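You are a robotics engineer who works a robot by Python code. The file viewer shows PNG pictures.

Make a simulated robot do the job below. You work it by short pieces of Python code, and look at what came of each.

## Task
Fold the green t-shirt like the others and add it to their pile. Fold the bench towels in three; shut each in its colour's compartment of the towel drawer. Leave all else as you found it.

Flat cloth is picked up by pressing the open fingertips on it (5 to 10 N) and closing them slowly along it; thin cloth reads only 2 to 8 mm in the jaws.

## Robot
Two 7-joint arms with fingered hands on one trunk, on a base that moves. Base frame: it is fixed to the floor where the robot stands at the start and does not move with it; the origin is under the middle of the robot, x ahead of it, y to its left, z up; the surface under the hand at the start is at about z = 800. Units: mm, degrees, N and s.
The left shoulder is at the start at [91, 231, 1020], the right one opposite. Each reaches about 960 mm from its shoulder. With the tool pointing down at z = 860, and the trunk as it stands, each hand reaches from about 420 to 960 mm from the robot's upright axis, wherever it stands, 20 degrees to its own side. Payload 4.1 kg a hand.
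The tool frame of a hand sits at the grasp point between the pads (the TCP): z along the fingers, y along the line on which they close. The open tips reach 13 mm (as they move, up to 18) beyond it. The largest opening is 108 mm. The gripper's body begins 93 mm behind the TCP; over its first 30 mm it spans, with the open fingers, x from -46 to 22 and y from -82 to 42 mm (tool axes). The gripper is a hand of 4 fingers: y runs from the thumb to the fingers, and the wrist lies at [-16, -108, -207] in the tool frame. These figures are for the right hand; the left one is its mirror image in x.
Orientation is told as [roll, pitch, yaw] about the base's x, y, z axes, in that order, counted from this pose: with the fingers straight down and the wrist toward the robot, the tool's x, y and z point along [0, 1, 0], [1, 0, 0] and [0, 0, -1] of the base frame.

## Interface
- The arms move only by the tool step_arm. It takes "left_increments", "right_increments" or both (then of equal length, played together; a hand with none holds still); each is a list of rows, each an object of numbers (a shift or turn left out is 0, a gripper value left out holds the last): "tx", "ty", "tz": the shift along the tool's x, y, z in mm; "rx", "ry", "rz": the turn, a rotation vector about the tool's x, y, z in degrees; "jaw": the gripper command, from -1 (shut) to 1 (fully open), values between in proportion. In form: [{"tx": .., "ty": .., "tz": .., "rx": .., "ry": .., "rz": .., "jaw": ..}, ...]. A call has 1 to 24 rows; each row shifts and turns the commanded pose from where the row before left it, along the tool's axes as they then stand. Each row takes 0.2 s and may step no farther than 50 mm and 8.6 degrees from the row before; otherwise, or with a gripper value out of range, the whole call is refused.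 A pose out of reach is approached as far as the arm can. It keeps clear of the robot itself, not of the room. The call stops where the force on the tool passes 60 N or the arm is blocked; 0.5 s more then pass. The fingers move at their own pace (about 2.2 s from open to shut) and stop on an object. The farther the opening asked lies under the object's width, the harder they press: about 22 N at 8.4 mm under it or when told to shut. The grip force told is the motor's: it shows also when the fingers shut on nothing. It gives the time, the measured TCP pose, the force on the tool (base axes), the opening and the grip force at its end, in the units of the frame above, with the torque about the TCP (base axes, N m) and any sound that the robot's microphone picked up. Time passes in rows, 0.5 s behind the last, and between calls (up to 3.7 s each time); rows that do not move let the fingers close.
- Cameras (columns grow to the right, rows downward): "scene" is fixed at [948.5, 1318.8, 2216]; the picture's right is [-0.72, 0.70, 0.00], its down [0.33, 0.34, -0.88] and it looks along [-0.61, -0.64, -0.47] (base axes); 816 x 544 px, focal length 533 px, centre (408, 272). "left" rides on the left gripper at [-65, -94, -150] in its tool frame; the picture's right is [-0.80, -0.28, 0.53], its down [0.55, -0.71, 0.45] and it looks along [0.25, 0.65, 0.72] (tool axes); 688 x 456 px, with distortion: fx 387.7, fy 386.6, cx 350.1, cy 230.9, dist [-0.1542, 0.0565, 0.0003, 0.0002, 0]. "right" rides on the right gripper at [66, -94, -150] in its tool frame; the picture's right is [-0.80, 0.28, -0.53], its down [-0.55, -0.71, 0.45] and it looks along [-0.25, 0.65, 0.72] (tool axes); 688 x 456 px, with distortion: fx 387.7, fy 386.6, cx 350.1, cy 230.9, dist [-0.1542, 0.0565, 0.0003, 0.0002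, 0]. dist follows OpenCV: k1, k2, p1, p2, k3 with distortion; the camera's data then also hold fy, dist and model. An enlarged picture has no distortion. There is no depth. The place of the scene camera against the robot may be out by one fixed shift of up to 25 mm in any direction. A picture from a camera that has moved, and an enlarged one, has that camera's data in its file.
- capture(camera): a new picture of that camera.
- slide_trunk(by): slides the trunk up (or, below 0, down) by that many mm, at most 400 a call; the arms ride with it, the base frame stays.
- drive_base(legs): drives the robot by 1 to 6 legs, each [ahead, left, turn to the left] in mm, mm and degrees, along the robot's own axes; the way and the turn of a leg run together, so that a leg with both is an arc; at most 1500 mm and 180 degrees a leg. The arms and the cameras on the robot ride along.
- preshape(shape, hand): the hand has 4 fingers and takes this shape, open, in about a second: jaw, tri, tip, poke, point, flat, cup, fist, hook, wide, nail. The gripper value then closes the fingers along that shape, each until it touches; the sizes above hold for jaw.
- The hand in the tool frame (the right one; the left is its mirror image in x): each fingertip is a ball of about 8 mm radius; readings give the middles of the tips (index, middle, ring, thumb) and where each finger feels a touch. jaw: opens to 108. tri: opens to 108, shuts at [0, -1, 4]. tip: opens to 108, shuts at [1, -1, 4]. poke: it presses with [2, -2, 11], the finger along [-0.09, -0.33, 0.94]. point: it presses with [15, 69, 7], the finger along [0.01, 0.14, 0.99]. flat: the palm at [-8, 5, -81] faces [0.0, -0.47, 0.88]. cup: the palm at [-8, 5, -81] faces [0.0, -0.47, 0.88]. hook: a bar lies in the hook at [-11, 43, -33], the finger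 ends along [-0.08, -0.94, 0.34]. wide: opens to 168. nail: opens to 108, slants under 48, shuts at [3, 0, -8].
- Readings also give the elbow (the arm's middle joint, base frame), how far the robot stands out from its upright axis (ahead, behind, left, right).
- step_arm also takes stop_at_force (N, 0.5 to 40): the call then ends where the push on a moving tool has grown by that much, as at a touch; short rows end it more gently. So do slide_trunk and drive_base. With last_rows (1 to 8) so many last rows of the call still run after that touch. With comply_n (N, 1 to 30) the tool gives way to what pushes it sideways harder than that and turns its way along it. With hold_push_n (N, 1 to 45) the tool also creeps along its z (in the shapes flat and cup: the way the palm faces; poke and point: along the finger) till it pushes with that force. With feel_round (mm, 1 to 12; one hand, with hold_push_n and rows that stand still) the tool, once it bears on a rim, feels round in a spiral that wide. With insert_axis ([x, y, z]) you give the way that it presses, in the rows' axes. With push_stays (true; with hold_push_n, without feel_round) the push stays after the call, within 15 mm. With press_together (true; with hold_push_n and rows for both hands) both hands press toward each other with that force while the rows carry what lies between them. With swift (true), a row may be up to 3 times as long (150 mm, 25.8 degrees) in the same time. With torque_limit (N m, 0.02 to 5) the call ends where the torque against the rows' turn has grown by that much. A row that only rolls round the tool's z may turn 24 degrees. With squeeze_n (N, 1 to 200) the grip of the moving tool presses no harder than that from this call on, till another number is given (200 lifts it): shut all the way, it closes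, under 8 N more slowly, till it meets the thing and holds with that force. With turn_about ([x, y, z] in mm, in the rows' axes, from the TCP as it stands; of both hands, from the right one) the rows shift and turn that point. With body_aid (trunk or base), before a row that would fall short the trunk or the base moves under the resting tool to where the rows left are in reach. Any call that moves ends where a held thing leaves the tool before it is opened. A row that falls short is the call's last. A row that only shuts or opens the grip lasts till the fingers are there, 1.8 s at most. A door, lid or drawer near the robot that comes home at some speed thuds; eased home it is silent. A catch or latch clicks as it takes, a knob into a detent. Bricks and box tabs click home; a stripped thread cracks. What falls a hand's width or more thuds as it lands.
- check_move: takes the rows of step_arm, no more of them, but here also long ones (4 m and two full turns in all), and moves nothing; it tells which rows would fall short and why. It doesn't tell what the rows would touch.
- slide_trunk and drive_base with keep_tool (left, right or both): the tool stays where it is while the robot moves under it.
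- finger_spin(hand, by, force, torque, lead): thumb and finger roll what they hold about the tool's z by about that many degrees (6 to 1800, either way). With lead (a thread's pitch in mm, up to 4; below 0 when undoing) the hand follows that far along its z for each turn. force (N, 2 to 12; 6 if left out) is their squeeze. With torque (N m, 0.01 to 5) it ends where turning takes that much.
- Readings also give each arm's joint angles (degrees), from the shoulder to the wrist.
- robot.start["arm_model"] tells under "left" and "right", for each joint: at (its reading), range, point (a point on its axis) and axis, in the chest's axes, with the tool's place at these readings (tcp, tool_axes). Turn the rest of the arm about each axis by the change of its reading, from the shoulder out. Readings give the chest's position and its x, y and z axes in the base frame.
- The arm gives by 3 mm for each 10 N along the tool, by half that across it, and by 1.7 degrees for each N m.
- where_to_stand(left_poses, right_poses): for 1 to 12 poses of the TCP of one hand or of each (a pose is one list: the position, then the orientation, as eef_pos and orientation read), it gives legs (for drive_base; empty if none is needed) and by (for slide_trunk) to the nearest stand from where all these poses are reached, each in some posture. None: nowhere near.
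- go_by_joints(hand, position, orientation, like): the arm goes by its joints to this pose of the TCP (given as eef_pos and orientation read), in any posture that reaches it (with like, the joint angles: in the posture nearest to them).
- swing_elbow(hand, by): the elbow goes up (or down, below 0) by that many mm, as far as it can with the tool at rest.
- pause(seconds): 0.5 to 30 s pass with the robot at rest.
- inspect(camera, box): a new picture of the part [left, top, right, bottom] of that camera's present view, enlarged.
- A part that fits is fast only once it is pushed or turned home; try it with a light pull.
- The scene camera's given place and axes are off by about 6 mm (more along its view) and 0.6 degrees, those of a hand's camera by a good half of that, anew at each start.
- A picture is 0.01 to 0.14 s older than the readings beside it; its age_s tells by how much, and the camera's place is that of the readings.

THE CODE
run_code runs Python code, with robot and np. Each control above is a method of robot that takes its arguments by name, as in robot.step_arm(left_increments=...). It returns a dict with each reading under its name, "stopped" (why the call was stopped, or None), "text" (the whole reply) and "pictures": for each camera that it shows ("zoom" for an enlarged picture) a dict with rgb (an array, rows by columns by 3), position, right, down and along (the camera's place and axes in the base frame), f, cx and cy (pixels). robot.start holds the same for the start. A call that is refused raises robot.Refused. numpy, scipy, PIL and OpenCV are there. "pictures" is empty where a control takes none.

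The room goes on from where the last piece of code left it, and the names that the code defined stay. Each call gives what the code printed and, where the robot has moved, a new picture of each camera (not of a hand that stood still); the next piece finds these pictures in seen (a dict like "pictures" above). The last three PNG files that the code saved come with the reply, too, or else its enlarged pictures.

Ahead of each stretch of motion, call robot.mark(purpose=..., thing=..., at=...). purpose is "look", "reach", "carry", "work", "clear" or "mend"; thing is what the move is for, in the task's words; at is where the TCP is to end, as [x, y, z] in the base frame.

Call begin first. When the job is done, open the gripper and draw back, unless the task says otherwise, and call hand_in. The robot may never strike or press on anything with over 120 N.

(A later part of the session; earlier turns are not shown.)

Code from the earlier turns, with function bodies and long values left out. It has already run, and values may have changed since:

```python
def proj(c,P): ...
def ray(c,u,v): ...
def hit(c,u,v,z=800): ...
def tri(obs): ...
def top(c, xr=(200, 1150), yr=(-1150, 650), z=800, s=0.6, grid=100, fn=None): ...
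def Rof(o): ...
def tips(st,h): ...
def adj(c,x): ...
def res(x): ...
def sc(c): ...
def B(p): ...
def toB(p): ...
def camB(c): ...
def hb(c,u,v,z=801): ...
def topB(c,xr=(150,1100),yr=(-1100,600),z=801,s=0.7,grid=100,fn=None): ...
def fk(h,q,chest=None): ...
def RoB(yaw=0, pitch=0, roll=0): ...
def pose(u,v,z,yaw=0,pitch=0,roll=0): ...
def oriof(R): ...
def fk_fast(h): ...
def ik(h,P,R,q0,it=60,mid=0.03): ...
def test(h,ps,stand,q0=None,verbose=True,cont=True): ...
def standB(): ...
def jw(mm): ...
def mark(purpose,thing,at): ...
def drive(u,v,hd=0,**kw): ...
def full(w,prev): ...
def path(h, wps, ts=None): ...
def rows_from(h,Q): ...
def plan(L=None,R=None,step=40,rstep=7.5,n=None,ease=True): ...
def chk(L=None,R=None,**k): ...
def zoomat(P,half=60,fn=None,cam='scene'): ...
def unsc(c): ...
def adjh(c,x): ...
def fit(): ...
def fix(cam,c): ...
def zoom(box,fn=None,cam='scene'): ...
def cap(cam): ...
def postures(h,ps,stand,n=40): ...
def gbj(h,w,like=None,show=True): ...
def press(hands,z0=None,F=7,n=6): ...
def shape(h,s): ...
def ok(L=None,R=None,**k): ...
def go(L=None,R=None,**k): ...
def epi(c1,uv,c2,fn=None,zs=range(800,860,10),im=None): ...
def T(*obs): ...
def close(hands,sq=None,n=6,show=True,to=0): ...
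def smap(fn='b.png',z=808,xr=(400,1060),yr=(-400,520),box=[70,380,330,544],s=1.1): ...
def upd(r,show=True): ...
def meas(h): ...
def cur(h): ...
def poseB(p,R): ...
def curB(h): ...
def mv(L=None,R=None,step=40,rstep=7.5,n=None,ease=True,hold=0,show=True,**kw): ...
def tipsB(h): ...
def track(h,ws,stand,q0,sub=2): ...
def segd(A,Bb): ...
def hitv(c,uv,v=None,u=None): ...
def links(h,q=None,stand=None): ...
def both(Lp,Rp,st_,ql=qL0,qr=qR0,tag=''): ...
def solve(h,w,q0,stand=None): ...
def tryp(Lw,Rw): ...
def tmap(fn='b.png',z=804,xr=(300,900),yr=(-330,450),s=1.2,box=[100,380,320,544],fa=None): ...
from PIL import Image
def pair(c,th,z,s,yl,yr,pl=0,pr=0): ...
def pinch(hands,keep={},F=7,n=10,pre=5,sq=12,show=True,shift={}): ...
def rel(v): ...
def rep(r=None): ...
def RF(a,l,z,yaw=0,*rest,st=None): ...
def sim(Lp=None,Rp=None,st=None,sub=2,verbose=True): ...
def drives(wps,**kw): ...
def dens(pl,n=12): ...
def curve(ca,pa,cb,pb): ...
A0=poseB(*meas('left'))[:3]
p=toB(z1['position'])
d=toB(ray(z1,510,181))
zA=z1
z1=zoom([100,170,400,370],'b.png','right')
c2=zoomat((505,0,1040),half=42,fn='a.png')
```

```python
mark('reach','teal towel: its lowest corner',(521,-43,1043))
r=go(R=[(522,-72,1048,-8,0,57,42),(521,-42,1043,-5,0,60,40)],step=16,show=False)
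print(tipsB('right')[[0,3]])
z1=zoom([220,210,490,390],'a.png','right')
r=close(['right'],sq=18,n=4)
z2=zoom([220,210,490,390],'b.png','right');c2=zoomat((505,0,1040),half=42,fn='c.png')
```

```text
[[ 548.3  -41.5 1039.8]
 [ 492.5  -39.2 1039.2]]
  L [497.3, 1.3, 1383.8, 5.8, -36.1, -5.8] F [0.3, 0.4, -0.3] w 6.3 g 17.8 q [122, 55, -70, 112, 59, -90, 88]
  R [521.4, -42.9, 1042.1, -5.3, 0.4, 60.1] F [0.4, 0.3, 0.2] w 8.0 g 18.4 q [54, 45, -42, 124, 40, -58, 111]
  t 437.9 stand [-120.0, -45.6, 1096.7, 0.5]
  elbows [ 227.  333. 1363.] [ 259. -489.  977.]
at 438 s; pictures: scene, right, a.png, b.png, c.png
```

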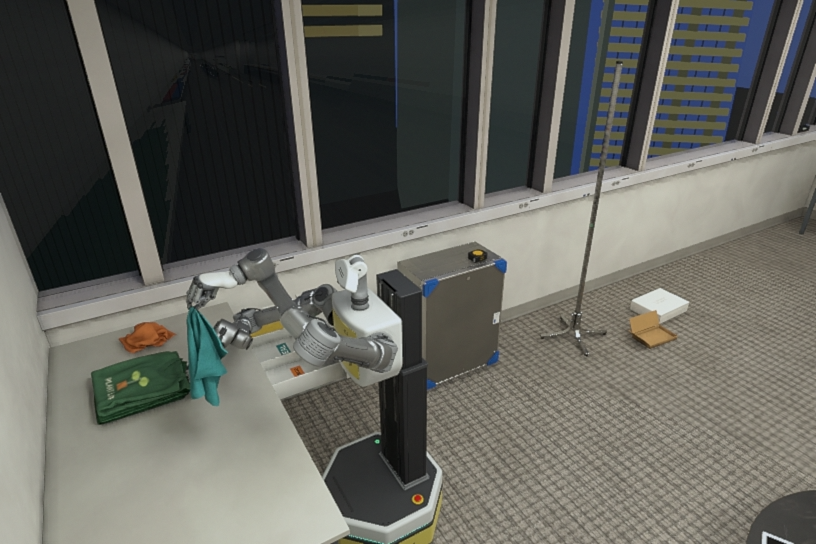

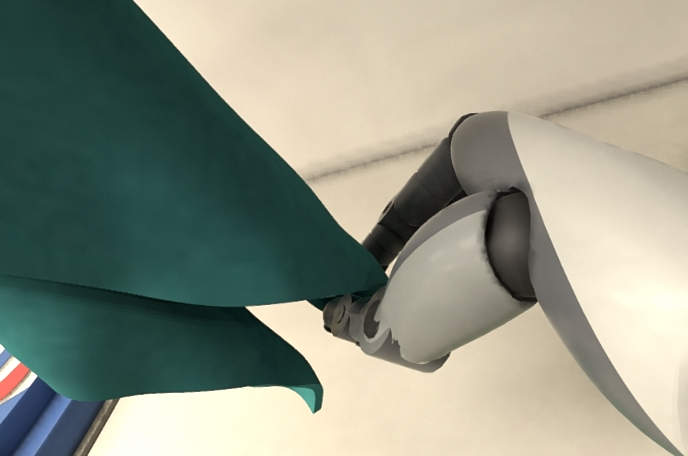

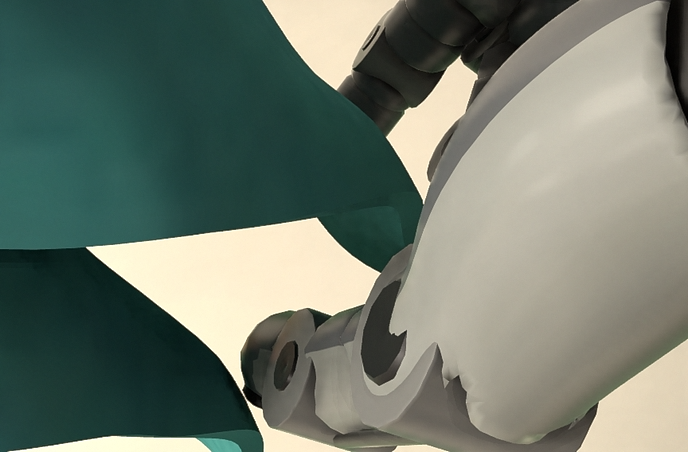

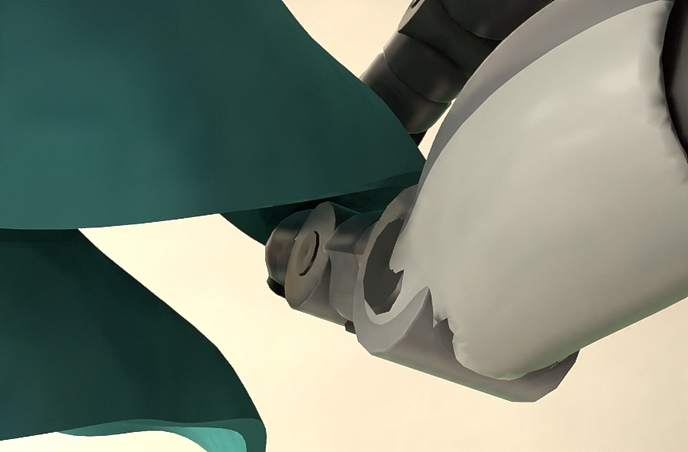

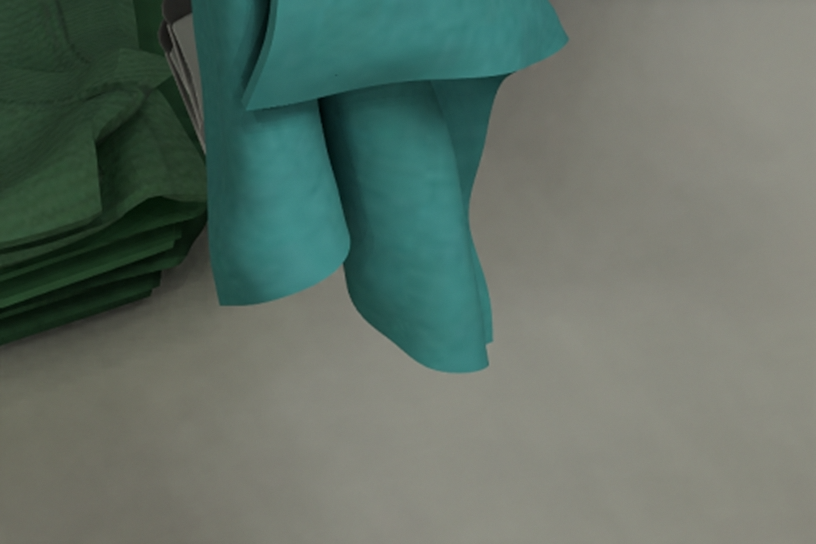

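```python
mark('work','teal towel: hang it from the corner',(505,-50,1365))
Lp=[(500,115,1330,5,-28,-18),(505,185,1220,5,-16,-30),(505,165,1115,5,-5,-40),(505,115,1070,5,0,-45)]
Rp=[(515,-105,1120,-3,-4,52),(510,-118,1230,0,-12,42),(505,-80,1335,0,-22,34),(505,-50,1362,0,-26,30)]
o=sim(Lp,Rp)
r=go(L=Lp,R=Rp,step=32)
if not r.get('stopped'):
    r=go(L=[(505,116,1070,5,0,-45,30)],n=3,ease=False,show=False)
    r=go(L=[(503,140,1085,5,0,-45,42),(500,175,1100,5,0,-45,42)],step=25)
```

```text
left err [0.0, 0.0, 0.0, 0.0, 0.0, 0.0, 0.0, 0.0, 0.0] elbow z [1364.0, 1331.0, 1297.0, 1265.0, 1240.0, 1223.0, 1204.0, 1191.0, 1175.0] 
 [[122.  54. -70. 111.  59. -90.  88.]
 [108.  74. -63. 120.  68. -73.  84.]
 [ 91.  87. -61. 123.  77. -54.  81.]
 [ 80.  87. -64. 126.  76. -42.  89.]
 [ 76.  81. -65. 127.  67. -40. 100.]]
right err [0.0, 0.0, 0.0, 0.0, 0.0, 0.0, 0.0, 0.0, 0.0] elbow z [976.0, 1023.0, 1067.0, 1115.0, 1159.0, 1197.0, 1237.0, 1251.0, 1265.0] 
 [[ 53.  46. -42. 124.  40. -57. 111.]
 [ 62.  59. -38. 126.  58. -59. 101.]
 [ 78.  62. -37. 121.  69. -67.  91.]
 [ 95.  57. -42. 114.  66. -76.  88.]
 [101.  52. -45. 110.  62. -79.  87.]]
dist [327, 305, 305, 280, 303, 297, 329, 327, 329]
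  L [507.5, 113.9, 1070.3, 4.8, 0.0, -45.0] F [-0.4, 0.0, 0.5] w 5.1 g 18.3 q [77, 82, -67, 128, 67, -39, 100]
  R [505.9, -50.0, 1361.4, 0.4, -25.9, 29.7] F [-0.3, -0.1, -1.1] w 1.1 g 17.7 q [101, 51, -44, 110, 62, -81, 87]
  t 442.7 stand [-120.0, -45.6, 1097.1, 0.5]
  elbows [ 150.  516. 1182.] [ 287. -439. 1263.]
  L [503.3, 173.0, 1099.2, 5.0, 0.1, -45.2] F [-0.2, -0.8, 0.5] w 39.4 g 0.1 q [79, 90, -65, 125, 84, -37, 85]
  R [506.1, -49.9, 1361.5, 0.3, -25.9, 29.7] F [0.0, -0.2, -1.4] w 0.9 g 18.4 q [101, 51, -44, 110, 62, -81, 87]
  t 447.0 stand [-120.0, -45.6, 1097.1, 0.5]
  elbows [ 108.  534. 1207.] [ 287. -439. 1263.]
at 447 s; pictures: scene, right, left
```

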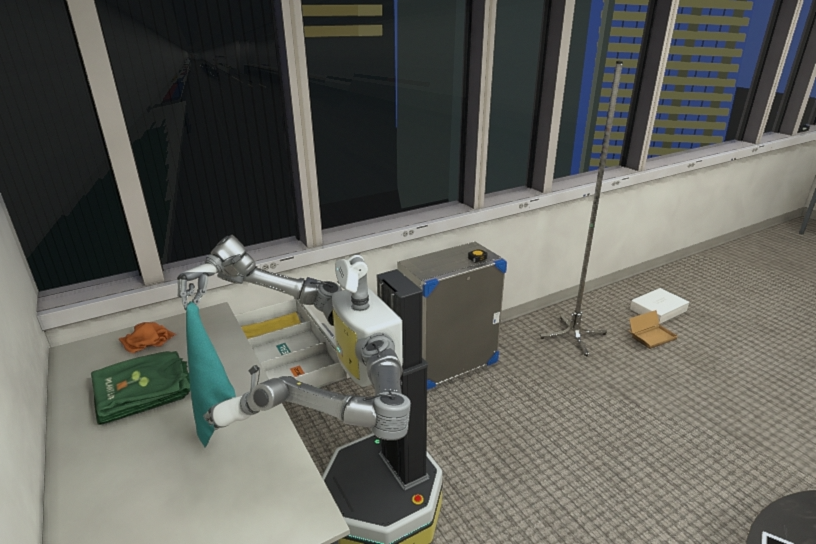

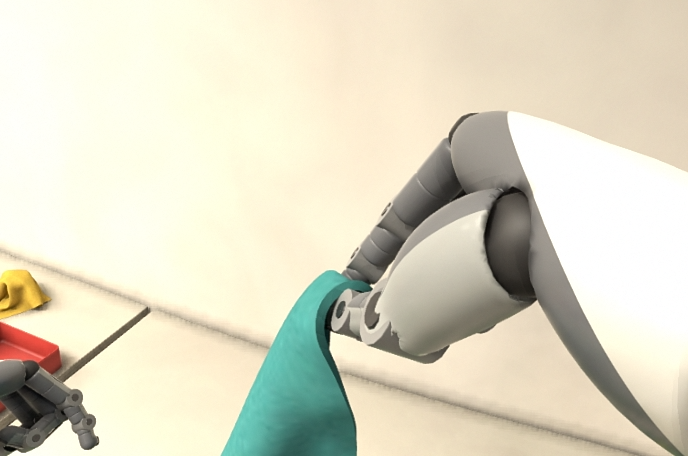

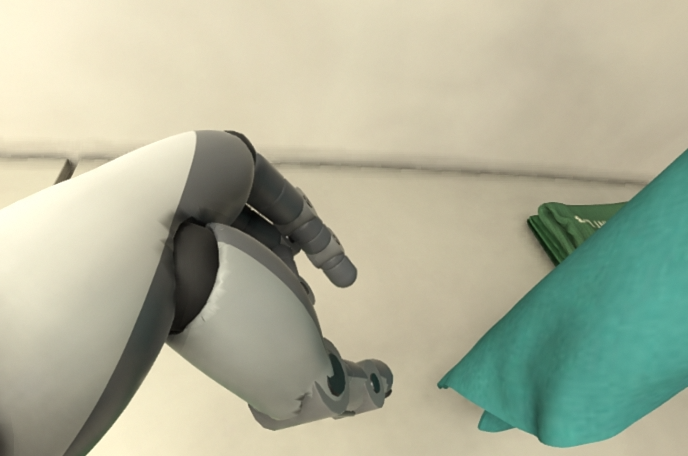

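```python
c1=zoomat((505,-50,1100),half=120,fn='a.png');cl=cap('left');Image.fromarray(cl['rgb']).save('b.png')
```

```text
at 452 s; pictures: a.png, b.png
```

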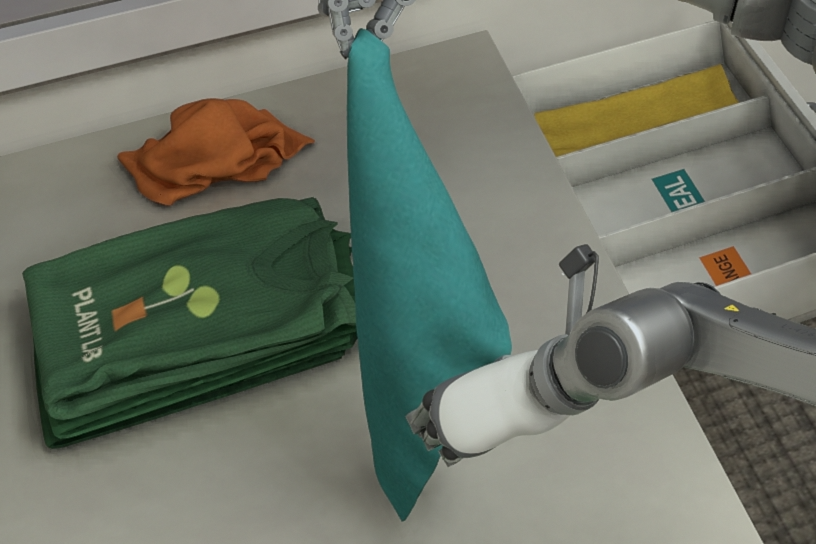

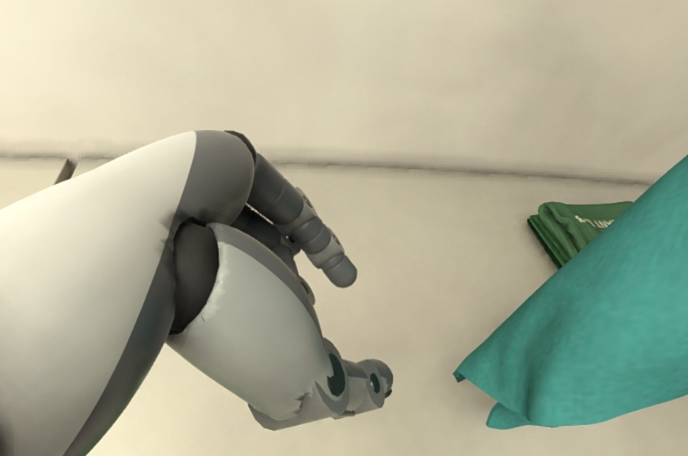

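```python
mark('work','teal towel: turn its second corner toward the left hand',(505,-90,1365))
Rp=[(505,-70,1364,58,-28,0),(505,-90,1365,115,-20,-22)];Lp=[(510,150,1105,5,0,-45,42),(520,125,1110,5,0,-45,42)]
o=sim(Lp,Rp)
r=go(L=Lp,R=Rp,rstep=5)
```

```text
left err [0.0, 0.0, 0.0, 0.0, 0.0] elbow z [1203.0, 1201.0, 1200.0, 1199.0, 1197.0] 
 [[ 79.  89. -65. 125.  84. -37.  86.]
 [ 80.  85. -65. 124.  80. -39.  90.]
 [ 81.  81. -65. 123.  77. -41.  93.]]
right err [0.0, 0.0, 0.0, 0.0, 0.0] elbow z [1261.0, 1261.0, 1253.0, 1254.0, 1263.0] 
 [[100.  52. -44. 110.  62. -80.  87.]
 [ 98.  53. -35.  95.  96. -69.  17.]
 [102.  41. -23.  63. 121. -95. -48.]]
dist [345, 343, 340, 337, 334]
  L [522.2, 123.8, 1110.2, 5.0, 0.1, -45.2] F [1.2, -0.4, 0.0] w 39.4 g 0.1 q [83, 82, -66, 123, 78, -40, 93]
  R [505.6, -90.7, 1366.0, 115.3, -19.8, -22.0] F [0.2, -0.1, -1.9] w 0.1 g 17.5 q [102, 39, -20, 63, 119, -96, -47]
  t 457.6 stand [-120.0, -45.6, 1095.9, 0.5]
  elbows [ 155.  512. 1202.] [ 314. -375. 1264.]
at 458 s; pictures: scene, right, left
```

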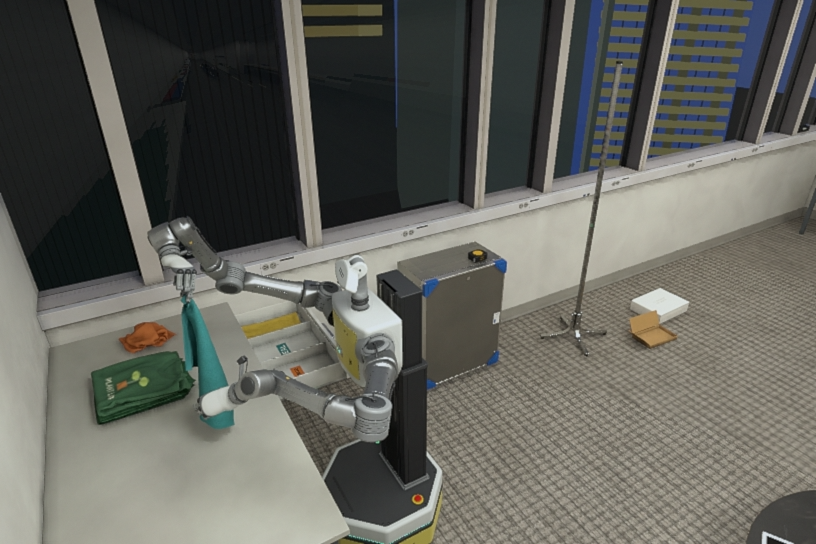

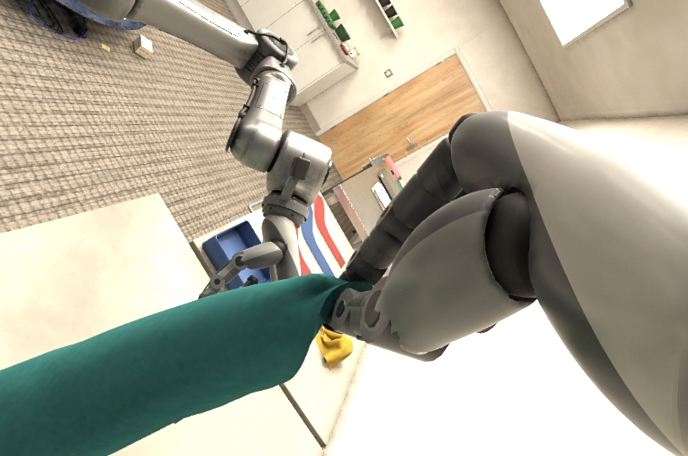

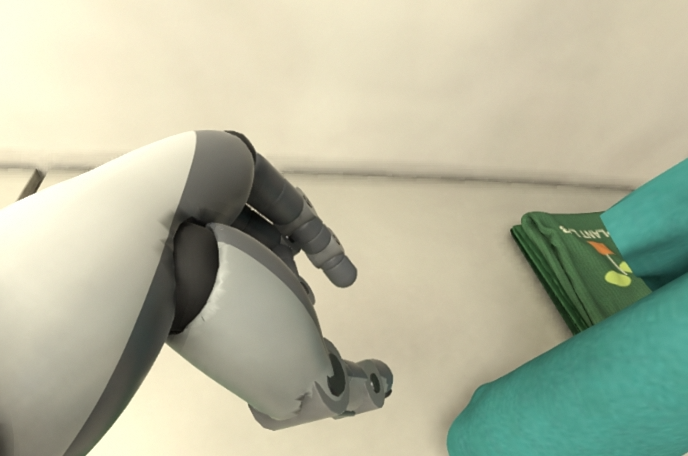

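```python
c1=zoomat((505,-90,1100),half=120,fn='a.png');cl=cap('left');Image.fromarray(cl['rgb']).save('b.png')
```

```text
at 462 s; pictures: a.png, b.png
```

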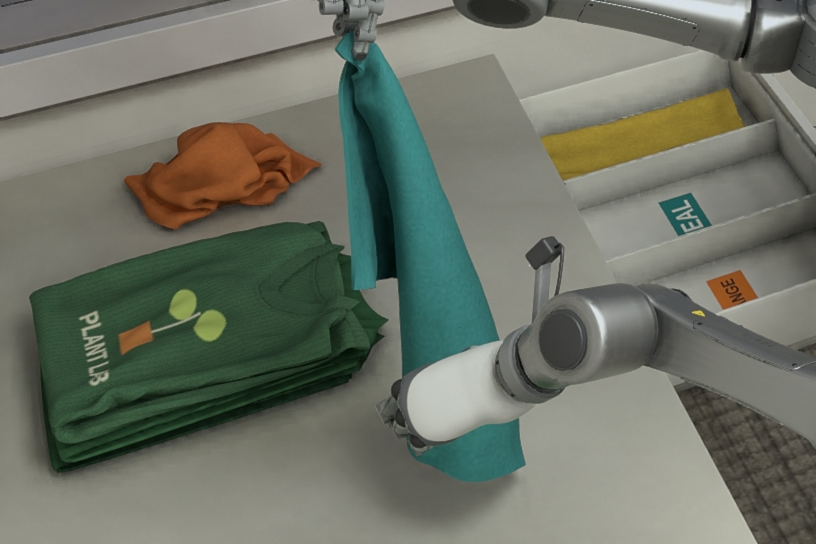

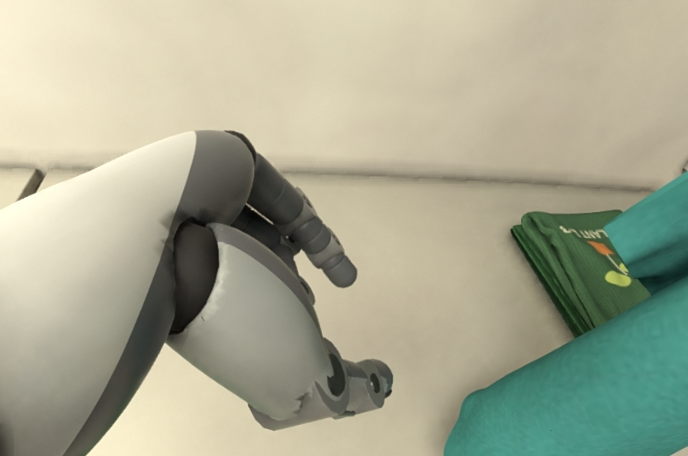

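```python
c2=zoomat((560,-75,1120),half=36,fn='a.png');z1=zoom([523,190,688,300],'b.png','left')
print(T((c1,(353,290)),(cl,(603,228))),T((c1,(376,286)),(cl,(632,279))))
```

```text
(array([ 559. ,  -56.4, 1126.5]), array([0.4, 0.4])) (array([ 536.7,  -95.1, 1095.6]), array([0.1, 0.1]))
at 464 s; pictures: a.png, b.png
```

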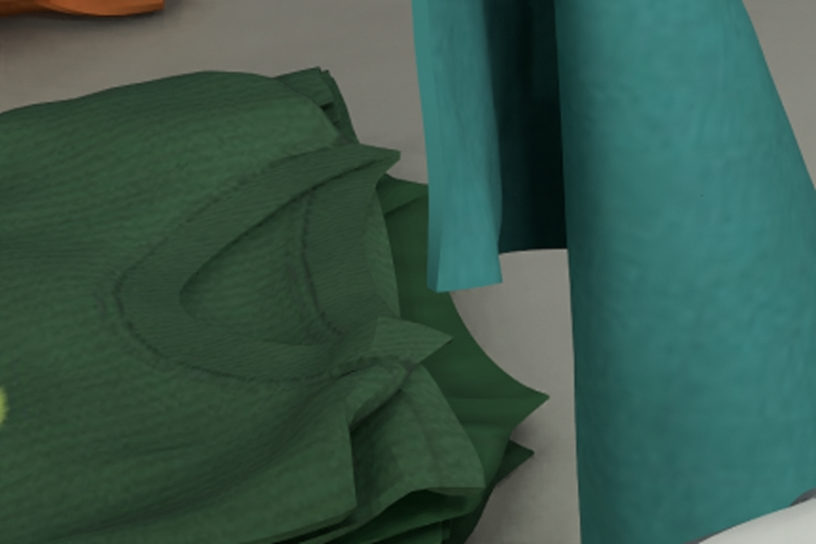

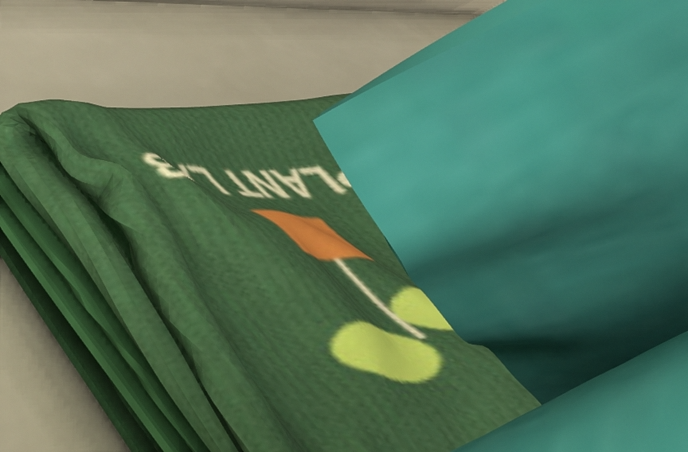

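```python
mark('reach','teal towel: second corner of the short edge',(549,-73,1137))
Lp=[(572,20,1160,-20,0,-48,38),(566,-38,1160,-28,0,-52,36),(549,-73,1137,-28,0,-52,36)]
o=sim(Lp,None)
r=go(L=Lp,step=28,show=False)
print(tipsB('left')[[0,3]])
r=close(['left'],sq=18,n=4)
z2=zoom([260,200,530,380],'b.png','left');c2=zoomat((540,-75,1200),half=70,fn='a.png')
```

```text
left err [0.0, 0.0, 0.0, 0.0, 0.0, 0.0, 0.0] elbow z [1200.0, 1205.0, 1200.0, 1192.0, 1184.0, 1181.0, 1179.0] 
 [[ 83.  81. -67. 123.  78. -41.  93.]
 [ 90.  60. -60.  93. 114. -49.  49.]
 [ 89.  52. -56.  87. 119. -52.  42.]
 [ 88.  50. -60.  93. 114. -46.  48.]]
[[ 570.2  -90.6 1133.8]
 [ 524.6  -63.7 1132.6]]
  L [549.1, -75.2, 1136.7, -28.2, -0.1, -52.3] F [-0.8, -0.3, 0.2] w 8.2 g 17.8 q [88, 52, -59, 94, 114, -46, 49]
  R [505.6, -91.2, 1366.3, 115.1, -19.8, -21.9] F [0.5, 0.4, -0.1] w 0.1 g 18.4 q [102, 39, -20, 63, 119, -96, -46]
  t 470.8 stand [-120.0, -45.6, 1096.8, 0.5]
  elbows [ 301.  370. 1181.] [ 313. -374. 1264.]
at 471 s; pictures: scene, left, b.png, a.png
```

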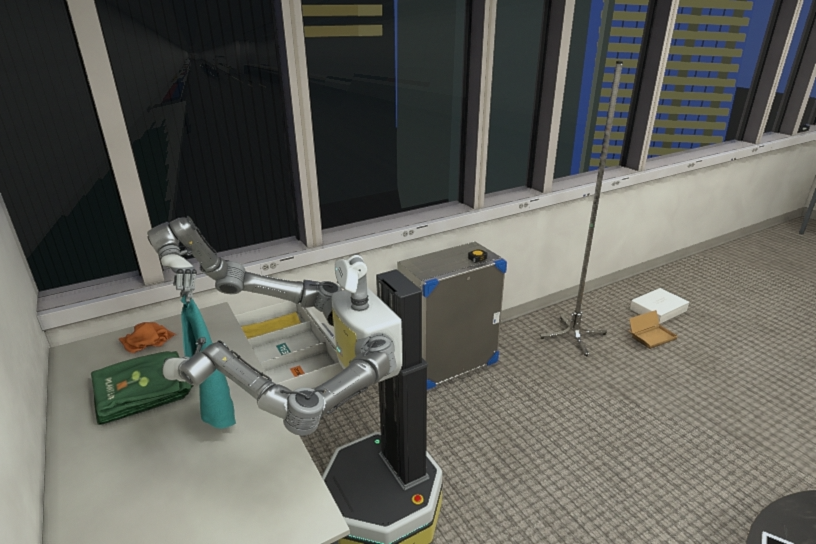

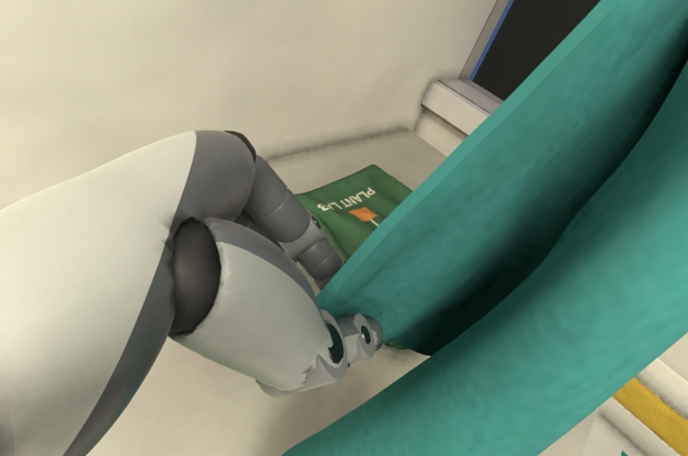

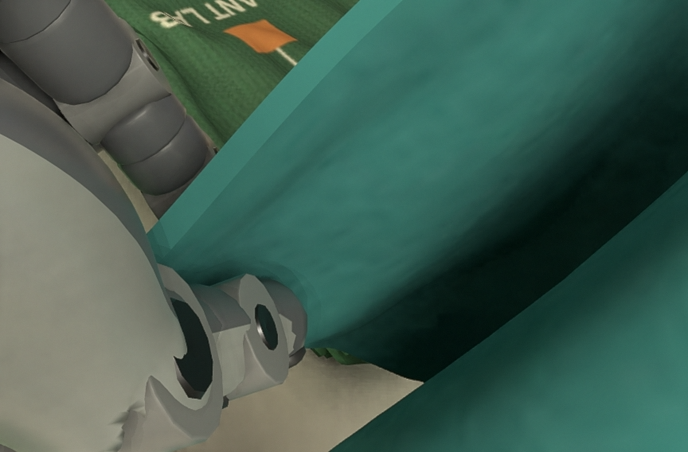

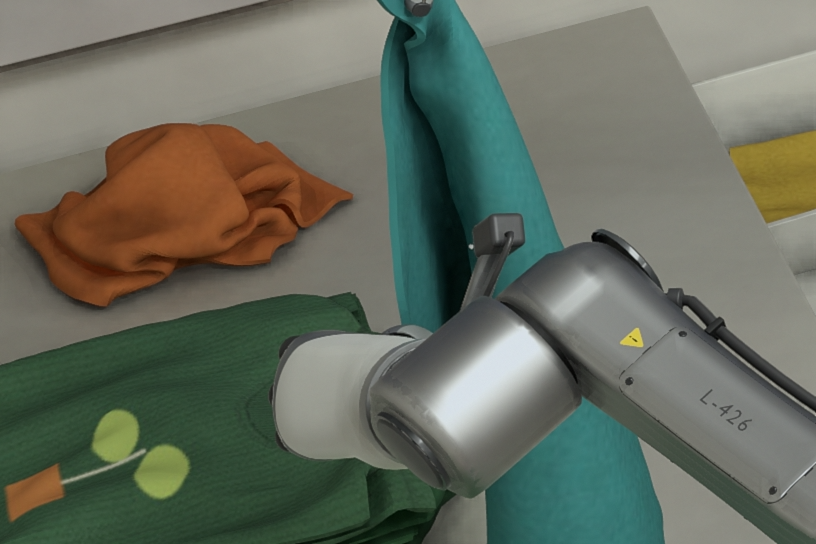

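```python
mark('mend','teal towel: untwist the first corner',(510,30,1365))
Lp=[(540,0,1200,-22,-8,-42),(522,52,1290,-15,-18,-30),(510,30,1368,-10,-26,-20)]
Rp=[(505,-130,1345,108,-20,-14),(505,-150,1270,98,-20,-4),(505,-112,1195,88,-20,5)]
o=sim(Lp,Rp)
r=go(L=Lp,R=Rp,step=32)
if not r.get('stopped'):
    r=go(R=[(505,-113,1195,88,-20,5,30)],n=3,ease=False,show=False)
    r=go(R=[(503,-145,1195,70,-16,14,42),(500,-170,1165,35,-8,32,42),(500,-160,1135,0,0,48,42)],step=30)
```

```text
left err [0.0, 0.0, 0.0, 0.0, 0.0, 0.0, 0.0] elbow z [1176.0, 1202.0, 1225.0, 1254.0, 1278.0, 1303.0, 1328.0] 
 [[ 88.  50. -59.  92. 114. -46.  48.]
 [ 93.  63. -61. 102. 106. -46.  54.]
 [104.  71. -63. 108.  93. -51.  63.]
 [115.  67. -66. 108.  80. -61.  72.]]
right err [0.0, 0.0, 0.0, 0.0, 0.0, 0.0, 0.0] elbow z [1261.0, 1255.0, 1250.0, 1222.0, 1195.0, 1171.0, 1147.0] 
 [[102.  40. -20.  63. 119. -97. -47.]
 [ 99.  43. -21.  64. 121. -99. -41.]
 [ 89.  48. -23.  75. 122. -94. -31.]
 [ 81.  47. -27.  86. 119. -84. -21.]]
dist [212, 201, 198, 179, 204, 198, 224]
  L [510.5, 27.1, 1367.6, -10.2, -25.8, -19.4] F [0.3, -4.2, -7.1] w 4.2 g 18.0 q [115, 67, -65, 108, 80, -63, 72]
  R [501.8, -111.3, 1199.0, 88.1, -20.5, 5.2] F [-0.1, 4.6, 7.0] w 0.1 g 18.1 q [82, 47, -28, 86, 120, -83, -20]
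  t 473.4 stand [-120.0, -45.6, 1096.1, 0.5]
  elbows [ 204.  409. 1328.] [ 308. -455. 1151.]
  L [511.0, 28.0, 1369.3, -10.3, -26.0, -19.7] F [0.5, 0.4, 0.2] w 1.2 g 17.6 q [115, 67, -65, 108, 80, -63, 72]
  R [498.5, -157.1, 1133.2, -0.2, 0.2, 48.2] F [-0.1, -0.3, -0.4] w 42.1 g 0.1 q [69, 71, -42, 125, 77, -54, 94]
  t 481.7 stand [-120.0, -45.6, 1095.6, 0.5]
  elbows [ 204.  412. 1326.] [ 201. -584. 1138.]
at 482 s; pictures: scene, right, left
```

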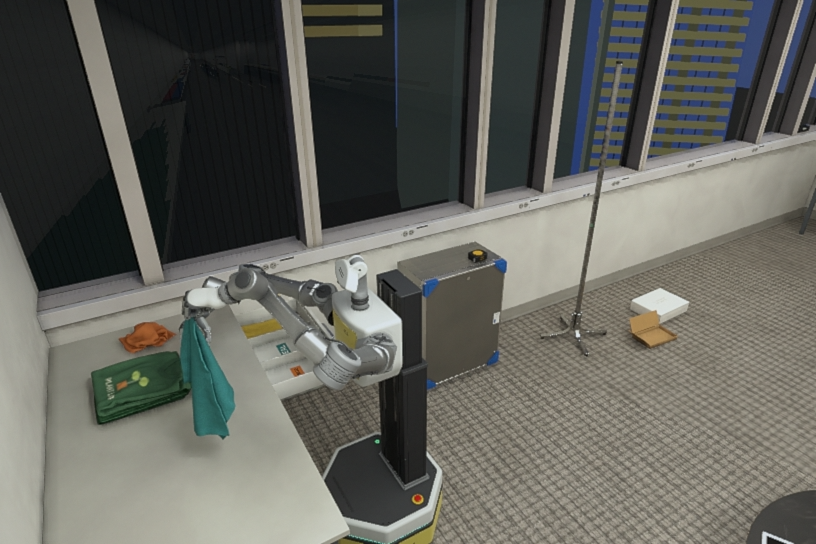

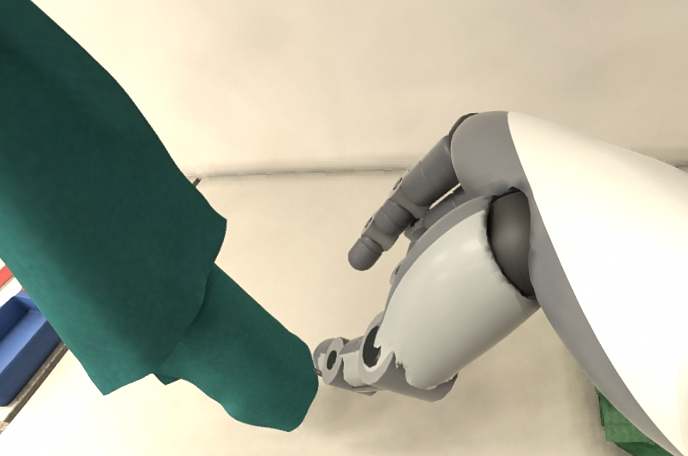

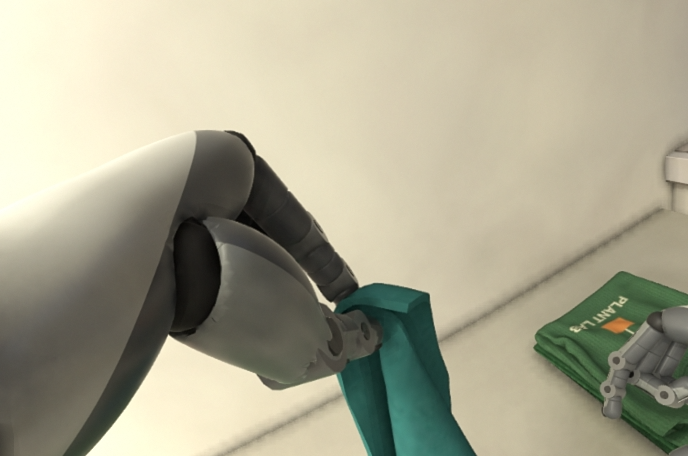

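```python
c1=zoomat((510,20,1120),half=120,fn='a.png');cr=cap('right');Image.fromarray(cr['rgb']).save('b.png');cl=cap('left');Image.fromarray(cl['rgb']).save('c.png')
```

```text
at 483 s; pictures: a.png, b.png, c.png
```

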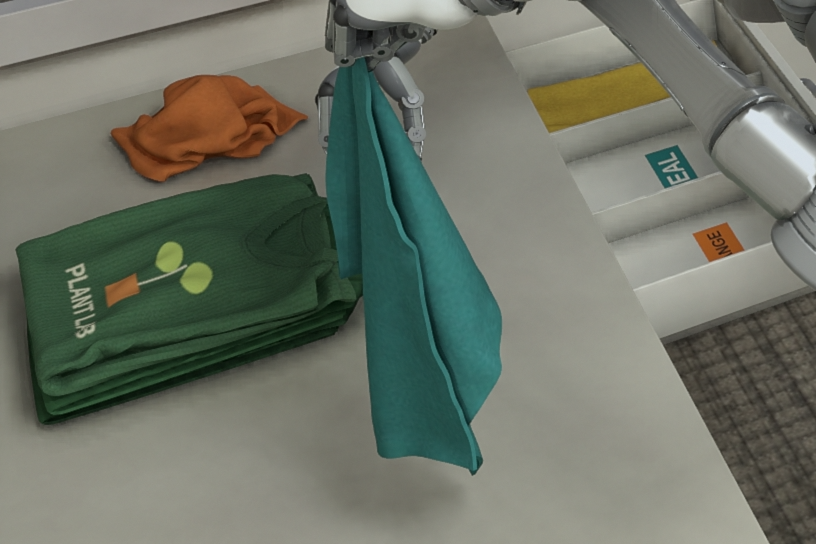

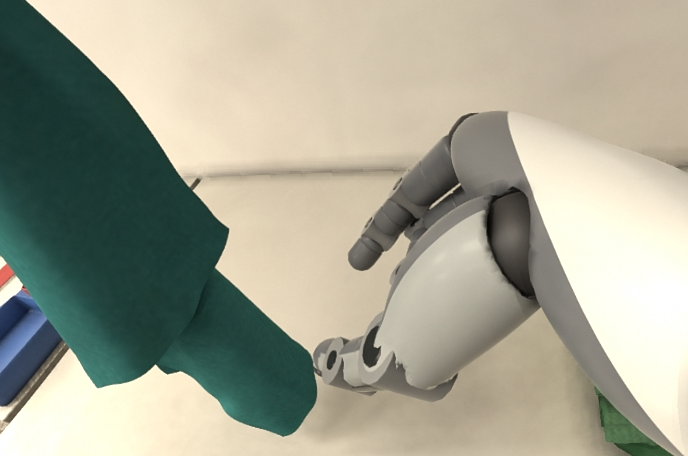

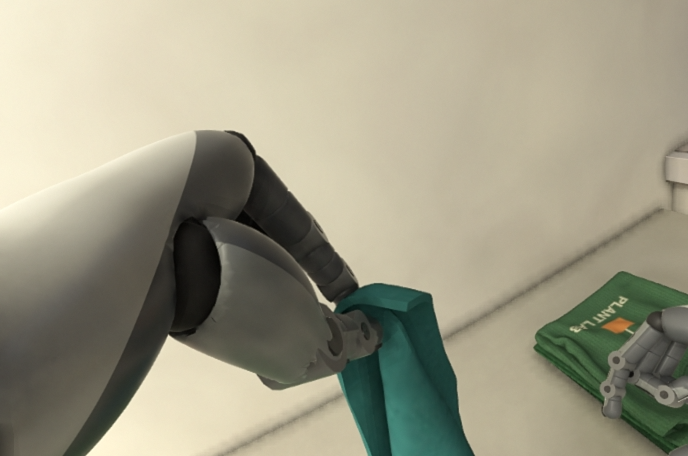

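```python
print('A',T((c1,(343,277)),(cr,(228,230))),'bulge',T((c1,(500,330)),(cr,(98,387))),'C',T((c1,(475,473)),(cr,(288,434))))
z2=zoom([300,250,480,370],'a.png','left');c2=zoomat((540,-10,1130),half=36,fn='b.png');z1=zoom([100,160,310,300],'c.png','right')
```

```text
A (array([ 565.1,  -28.1, 1106.7]), array([0.8, 0.8])) bulge (array([ 443.1,   60.3, 1055.2]), array([3., 3.])) C (array([490.8,  -1.6, 838.7]), array([0.2, 0.2]))
at 483 s; pictures: a.png, b.png, c.png
```

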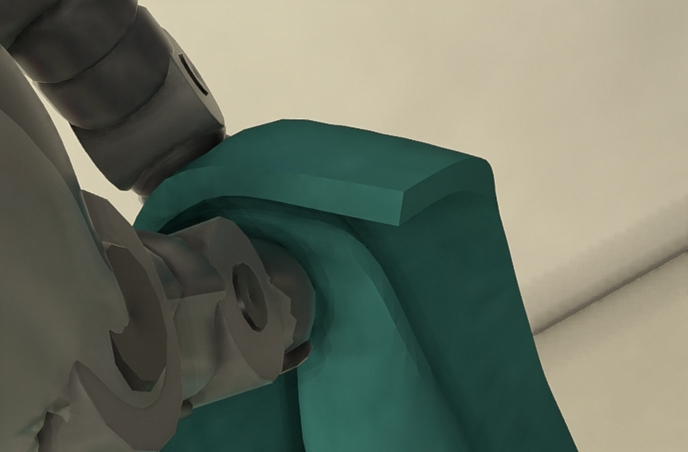

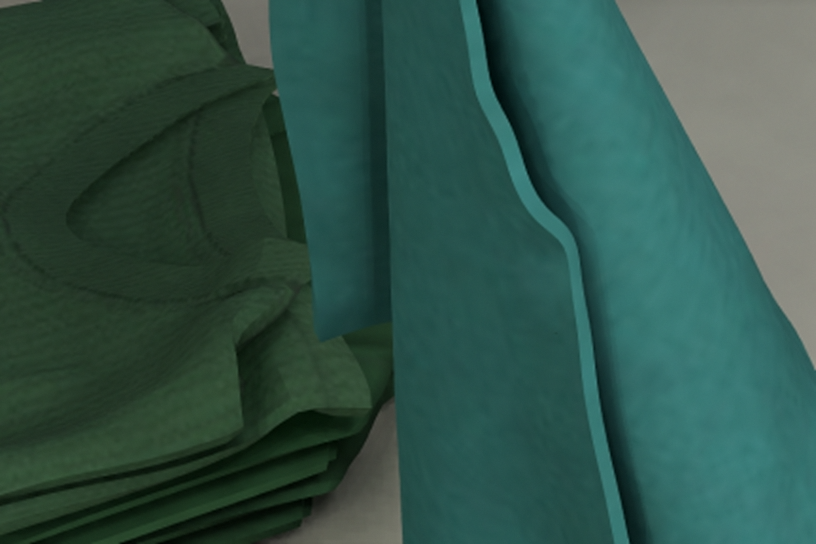

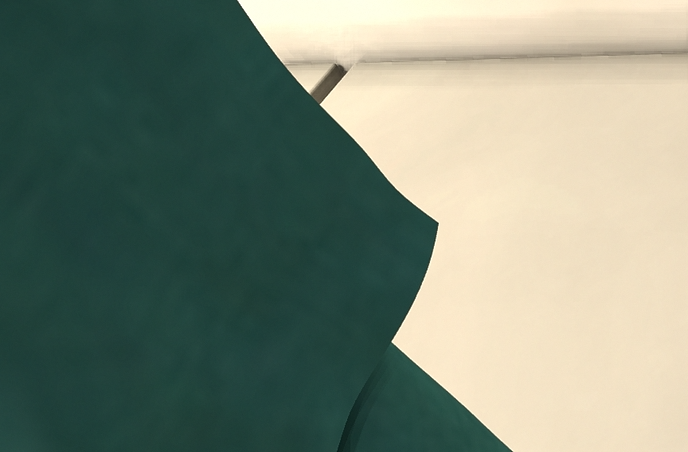

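```python
print(T((c2,(319,340)),(z1,(437,222))))
curve(c2,[(352,331),(388,322)],z1,[(437,222),(428,280),(392,342),(350,410)])
curve(c2,[(313,270),(303,200),(283,100),(271,20)],z1,[(437,222),(395,188),(360,145),(320,103),(237,0)])
for yw,rl in[(85,40),(75,45),(75,35)]:
    Rp=[(560,-110,1165,40,0,45,38),(590,-45,1165,yw,0,rl,38),(546,-30,1125,yw,0,rl,38)]
    o=sim(None,Rp)
```

```text
(array([ 567.4,  -27.4, 1106. ]), array([0.6, 0.6]))
(352, 331) [431. 261.] (array([ 557.8,  -30. , 1103.2]), array([0.1, 0.1]))
(388, 322) [419. 296.] (array([ 548. ,  -31.3, 1101.4]), array([0.2, 0.2]))
(313, 270) [372. 159.] (array([ 564. ,  -25. , 1131.3]), array([0.1, 0.1]))
(303, 200) [299.  77.] (array([ 562.3,  -22.2, 1157.5]), array([0.2, 0.2]))
(283, 100) [237.   0.] (array([ 558. ,  -29.7, 1184.3]), array([3.1, 3.1]))
(271, 20) [237.   0.] (array([ 550.6,  -47.3, 1195.2]), array([9.1, 9.1]))
right err [0.0, 0.0, 0.0, 0.0, 46.0, 29.0, 15.0] elbow z [1137.0, 1142.0, 1153.0, 1198.0, 1252.0, 1245.0, 1225.0] 
 [[  68.   72.  -42.  124.   78.  -54.   92.]
 [  83.   49.  -39.   78.  117.  -75.   27.]
 [ 107.   17.  -29.   10.  106. -112.  -30.]
 [ 104.   14.  -34.   12.  112. -112.  -29.]]
right err [0.0, 0.0, 0.0, 0.0, 31.0, 13.0, 0.0] elbow z [1137.0, 1142.0, 1153.0, 1182.0, 1222.0, 1222.0, 1235.0] 
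 [[  68.   72.  -42.  124.   78.  -54.   92.]
 [  83.   49.  -39.   78.  117.  -75.   27.]
 [ 101.   18.  -10.   18.   92. -112.  -16.]
 [ 106.   14.  -32.    5.  111. -112.  -25.]]
right err [0.0, 0.0, 0.0, 0.0, 19.0, 0.0, 0.0] elbow z [1137.0, 1142.0, 1153.0, 1185.0, 1224.0, 1211.0, 1130.0] 
 [[  68.   72.  -42.  124.   78.  -54.   92.]
 [  83.   49.  -39.   78.  117.  -75.   27.]
 [ 102.   18.  -14.   23.   90. -111.  -20.]
 [  87.   18.  -13.   51.   94. -110.   -5.]]
at 483 s; pictures: none, as the robot has not moved
```

```python
mark('reach','teal towel: its freed corner',(460,-45,1125))
Lp=[(480,28,1369,-24,-26,-14),(452,28,1369,-38,-26,-8)];Rp=[(520,-150,1155,28,0,45,40),(525,-105,1172,58,0,42,38)]
o=sim(Lp,Rp)
r=go(L=Lp,R=Rp,rstep=5)
r=upd(robot.pause(seconds=0.5),show=False)
c2=zoomat((480,-45,1130),half=48,fn='a.png');cr=cap('right');Image.fromarray(cr['rgb']).save('b.png');z2=zoom([300,250,480,370],'c.png','left')
```

```text
left err [0.0, 0.0, 0.0, 0.0, 0.0] elbow z [1325.0, 1324.0, 1323.0, 1321.0, 1319.0] 
 [[114.  66. -65. 107.  80. -62.  72.]
 [114.  68. -61. 108.  90. -60.  57.]
 [113.  70. -57. 108.  99. -59.  42.]]
right err [0.0, 0.0, 0.0, 0.0, 0.0] elbow z [1137.0, 1144.0, 1144.0, 1148.0, 1164.0] 
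 [[ 68.  72. -42. 124.  78. -54.  92.]
 [ 75.  62. -39.  99. 112. -64.  44.]
 [ 86.  44. -37.  70. 124. -89.  13.]]
dist [301, 290, 281, 264, 249]
  L [451.1, 27.1, 1369.8, -38.3, -25.7, -7.8] F [0.5, 0.8, 0.3] w 1.2 g 18.0 q [113, 70, -56, 108, 100, -60, 42]
  R [524.5, -101.3, 1170.8, 58.0, 0.0, 42.2] F [-0.8, 0.4, 0.4] w 39.0 g 0.1 q [85, 43, -35, 72, 122, -89, 15]
  t 486.2 stand [-120.0, -45.6, 1095.9, 0.5]
  elbows [ 190.  427. 1316.] [ 321. -421. 1159.]
at 488 s; pictures: scene, right, left, a.png, b.png, c.png
```

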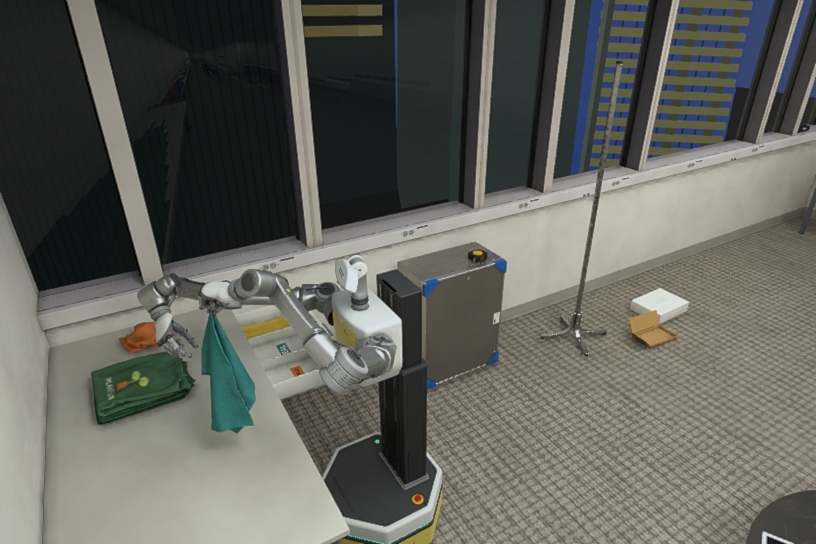

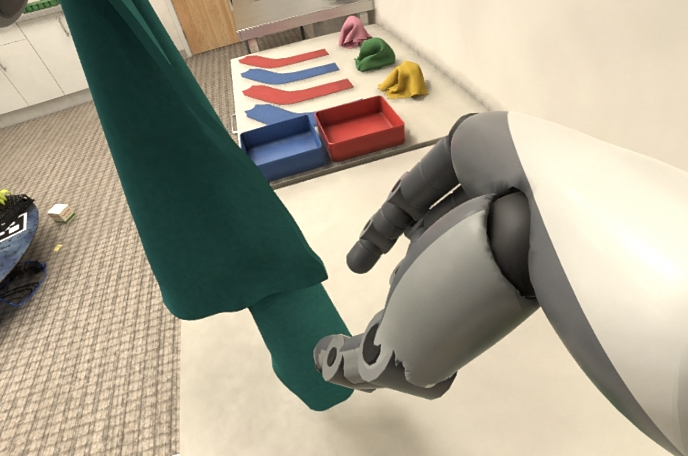

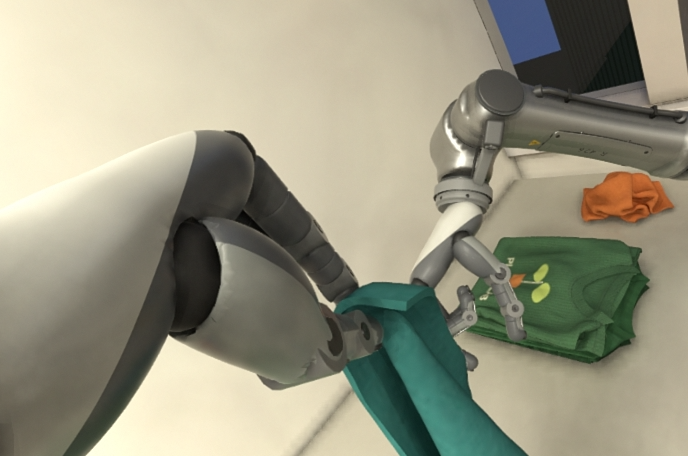

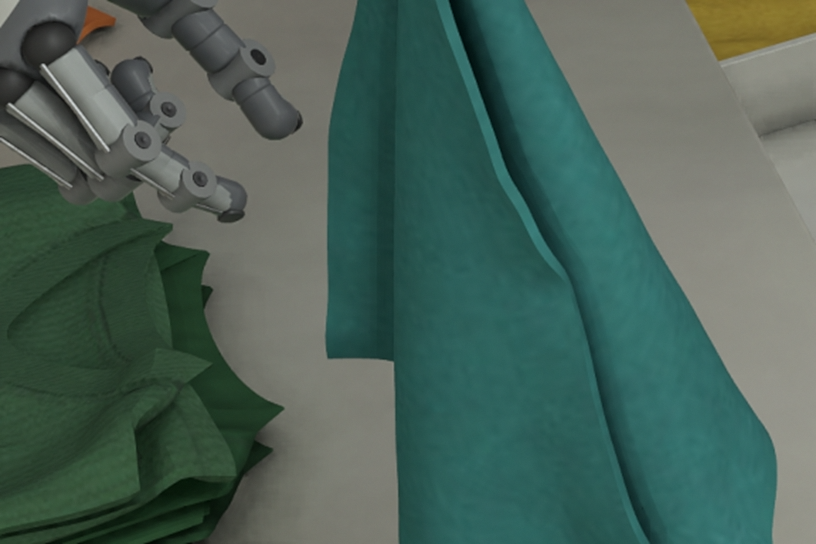

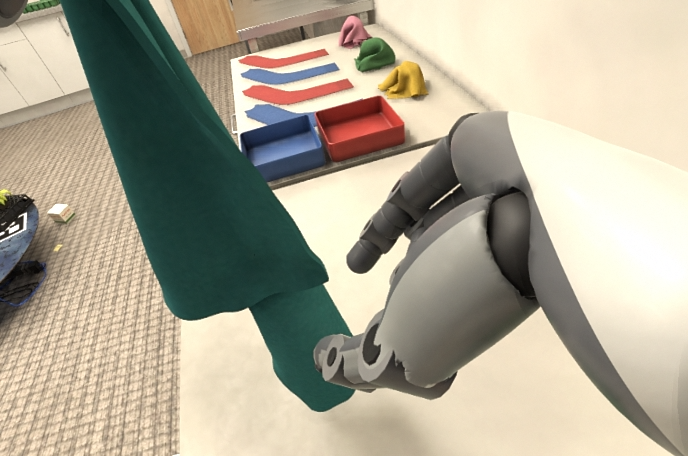

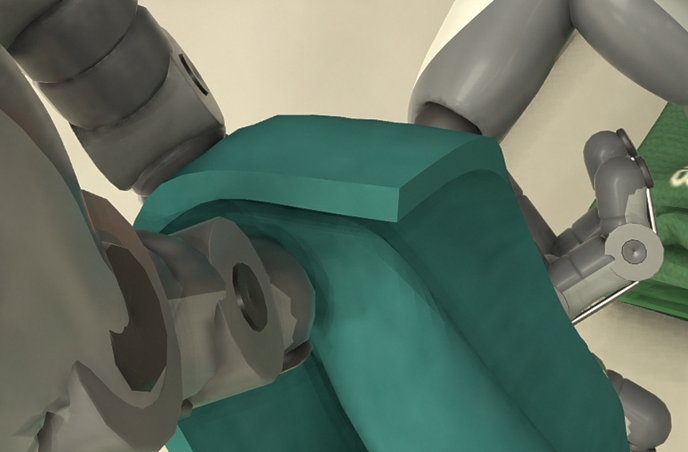

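```python
print(T((c2,(327,357)),(cr,(328,279))))
curve(c2,[(360,358),(394,361)],cr,[(328,279),(300,289),(270,297),(250,308)])
curve(c2,[(327,300),(328,230),(329,150)],cr,[(328,279),(322,262),(310,247),(295,225),(272,190),(245,152)])
```

```text
(array([ 516.3,  -36.9, 1111.1]), array([0.1, 0.1]))
(360, 358) [314. 284.] (array([ 505.4,  -34.6, 1107.6]), array([0.4, 0.4]))
(394, 361) [298. 290.] (array([ 493.3,  -31.8, 1103.5]), array([0.3, 0.3]))
(327, 300) [312. 250.] (array([ 512. ,  -32.4, 1139.9]), array([0.1, 0.1]))
(328, 230) [291. 219.] (array([ 505.9,  -32.7, 1170.6]), array([0.1, 0.1]))
(329, 150) [263. 177.] (array([ 499.2,  -32.9, 1205.3]), array([0., 0.]))
at 488 s; pictures: none, as the robot has not moved
```

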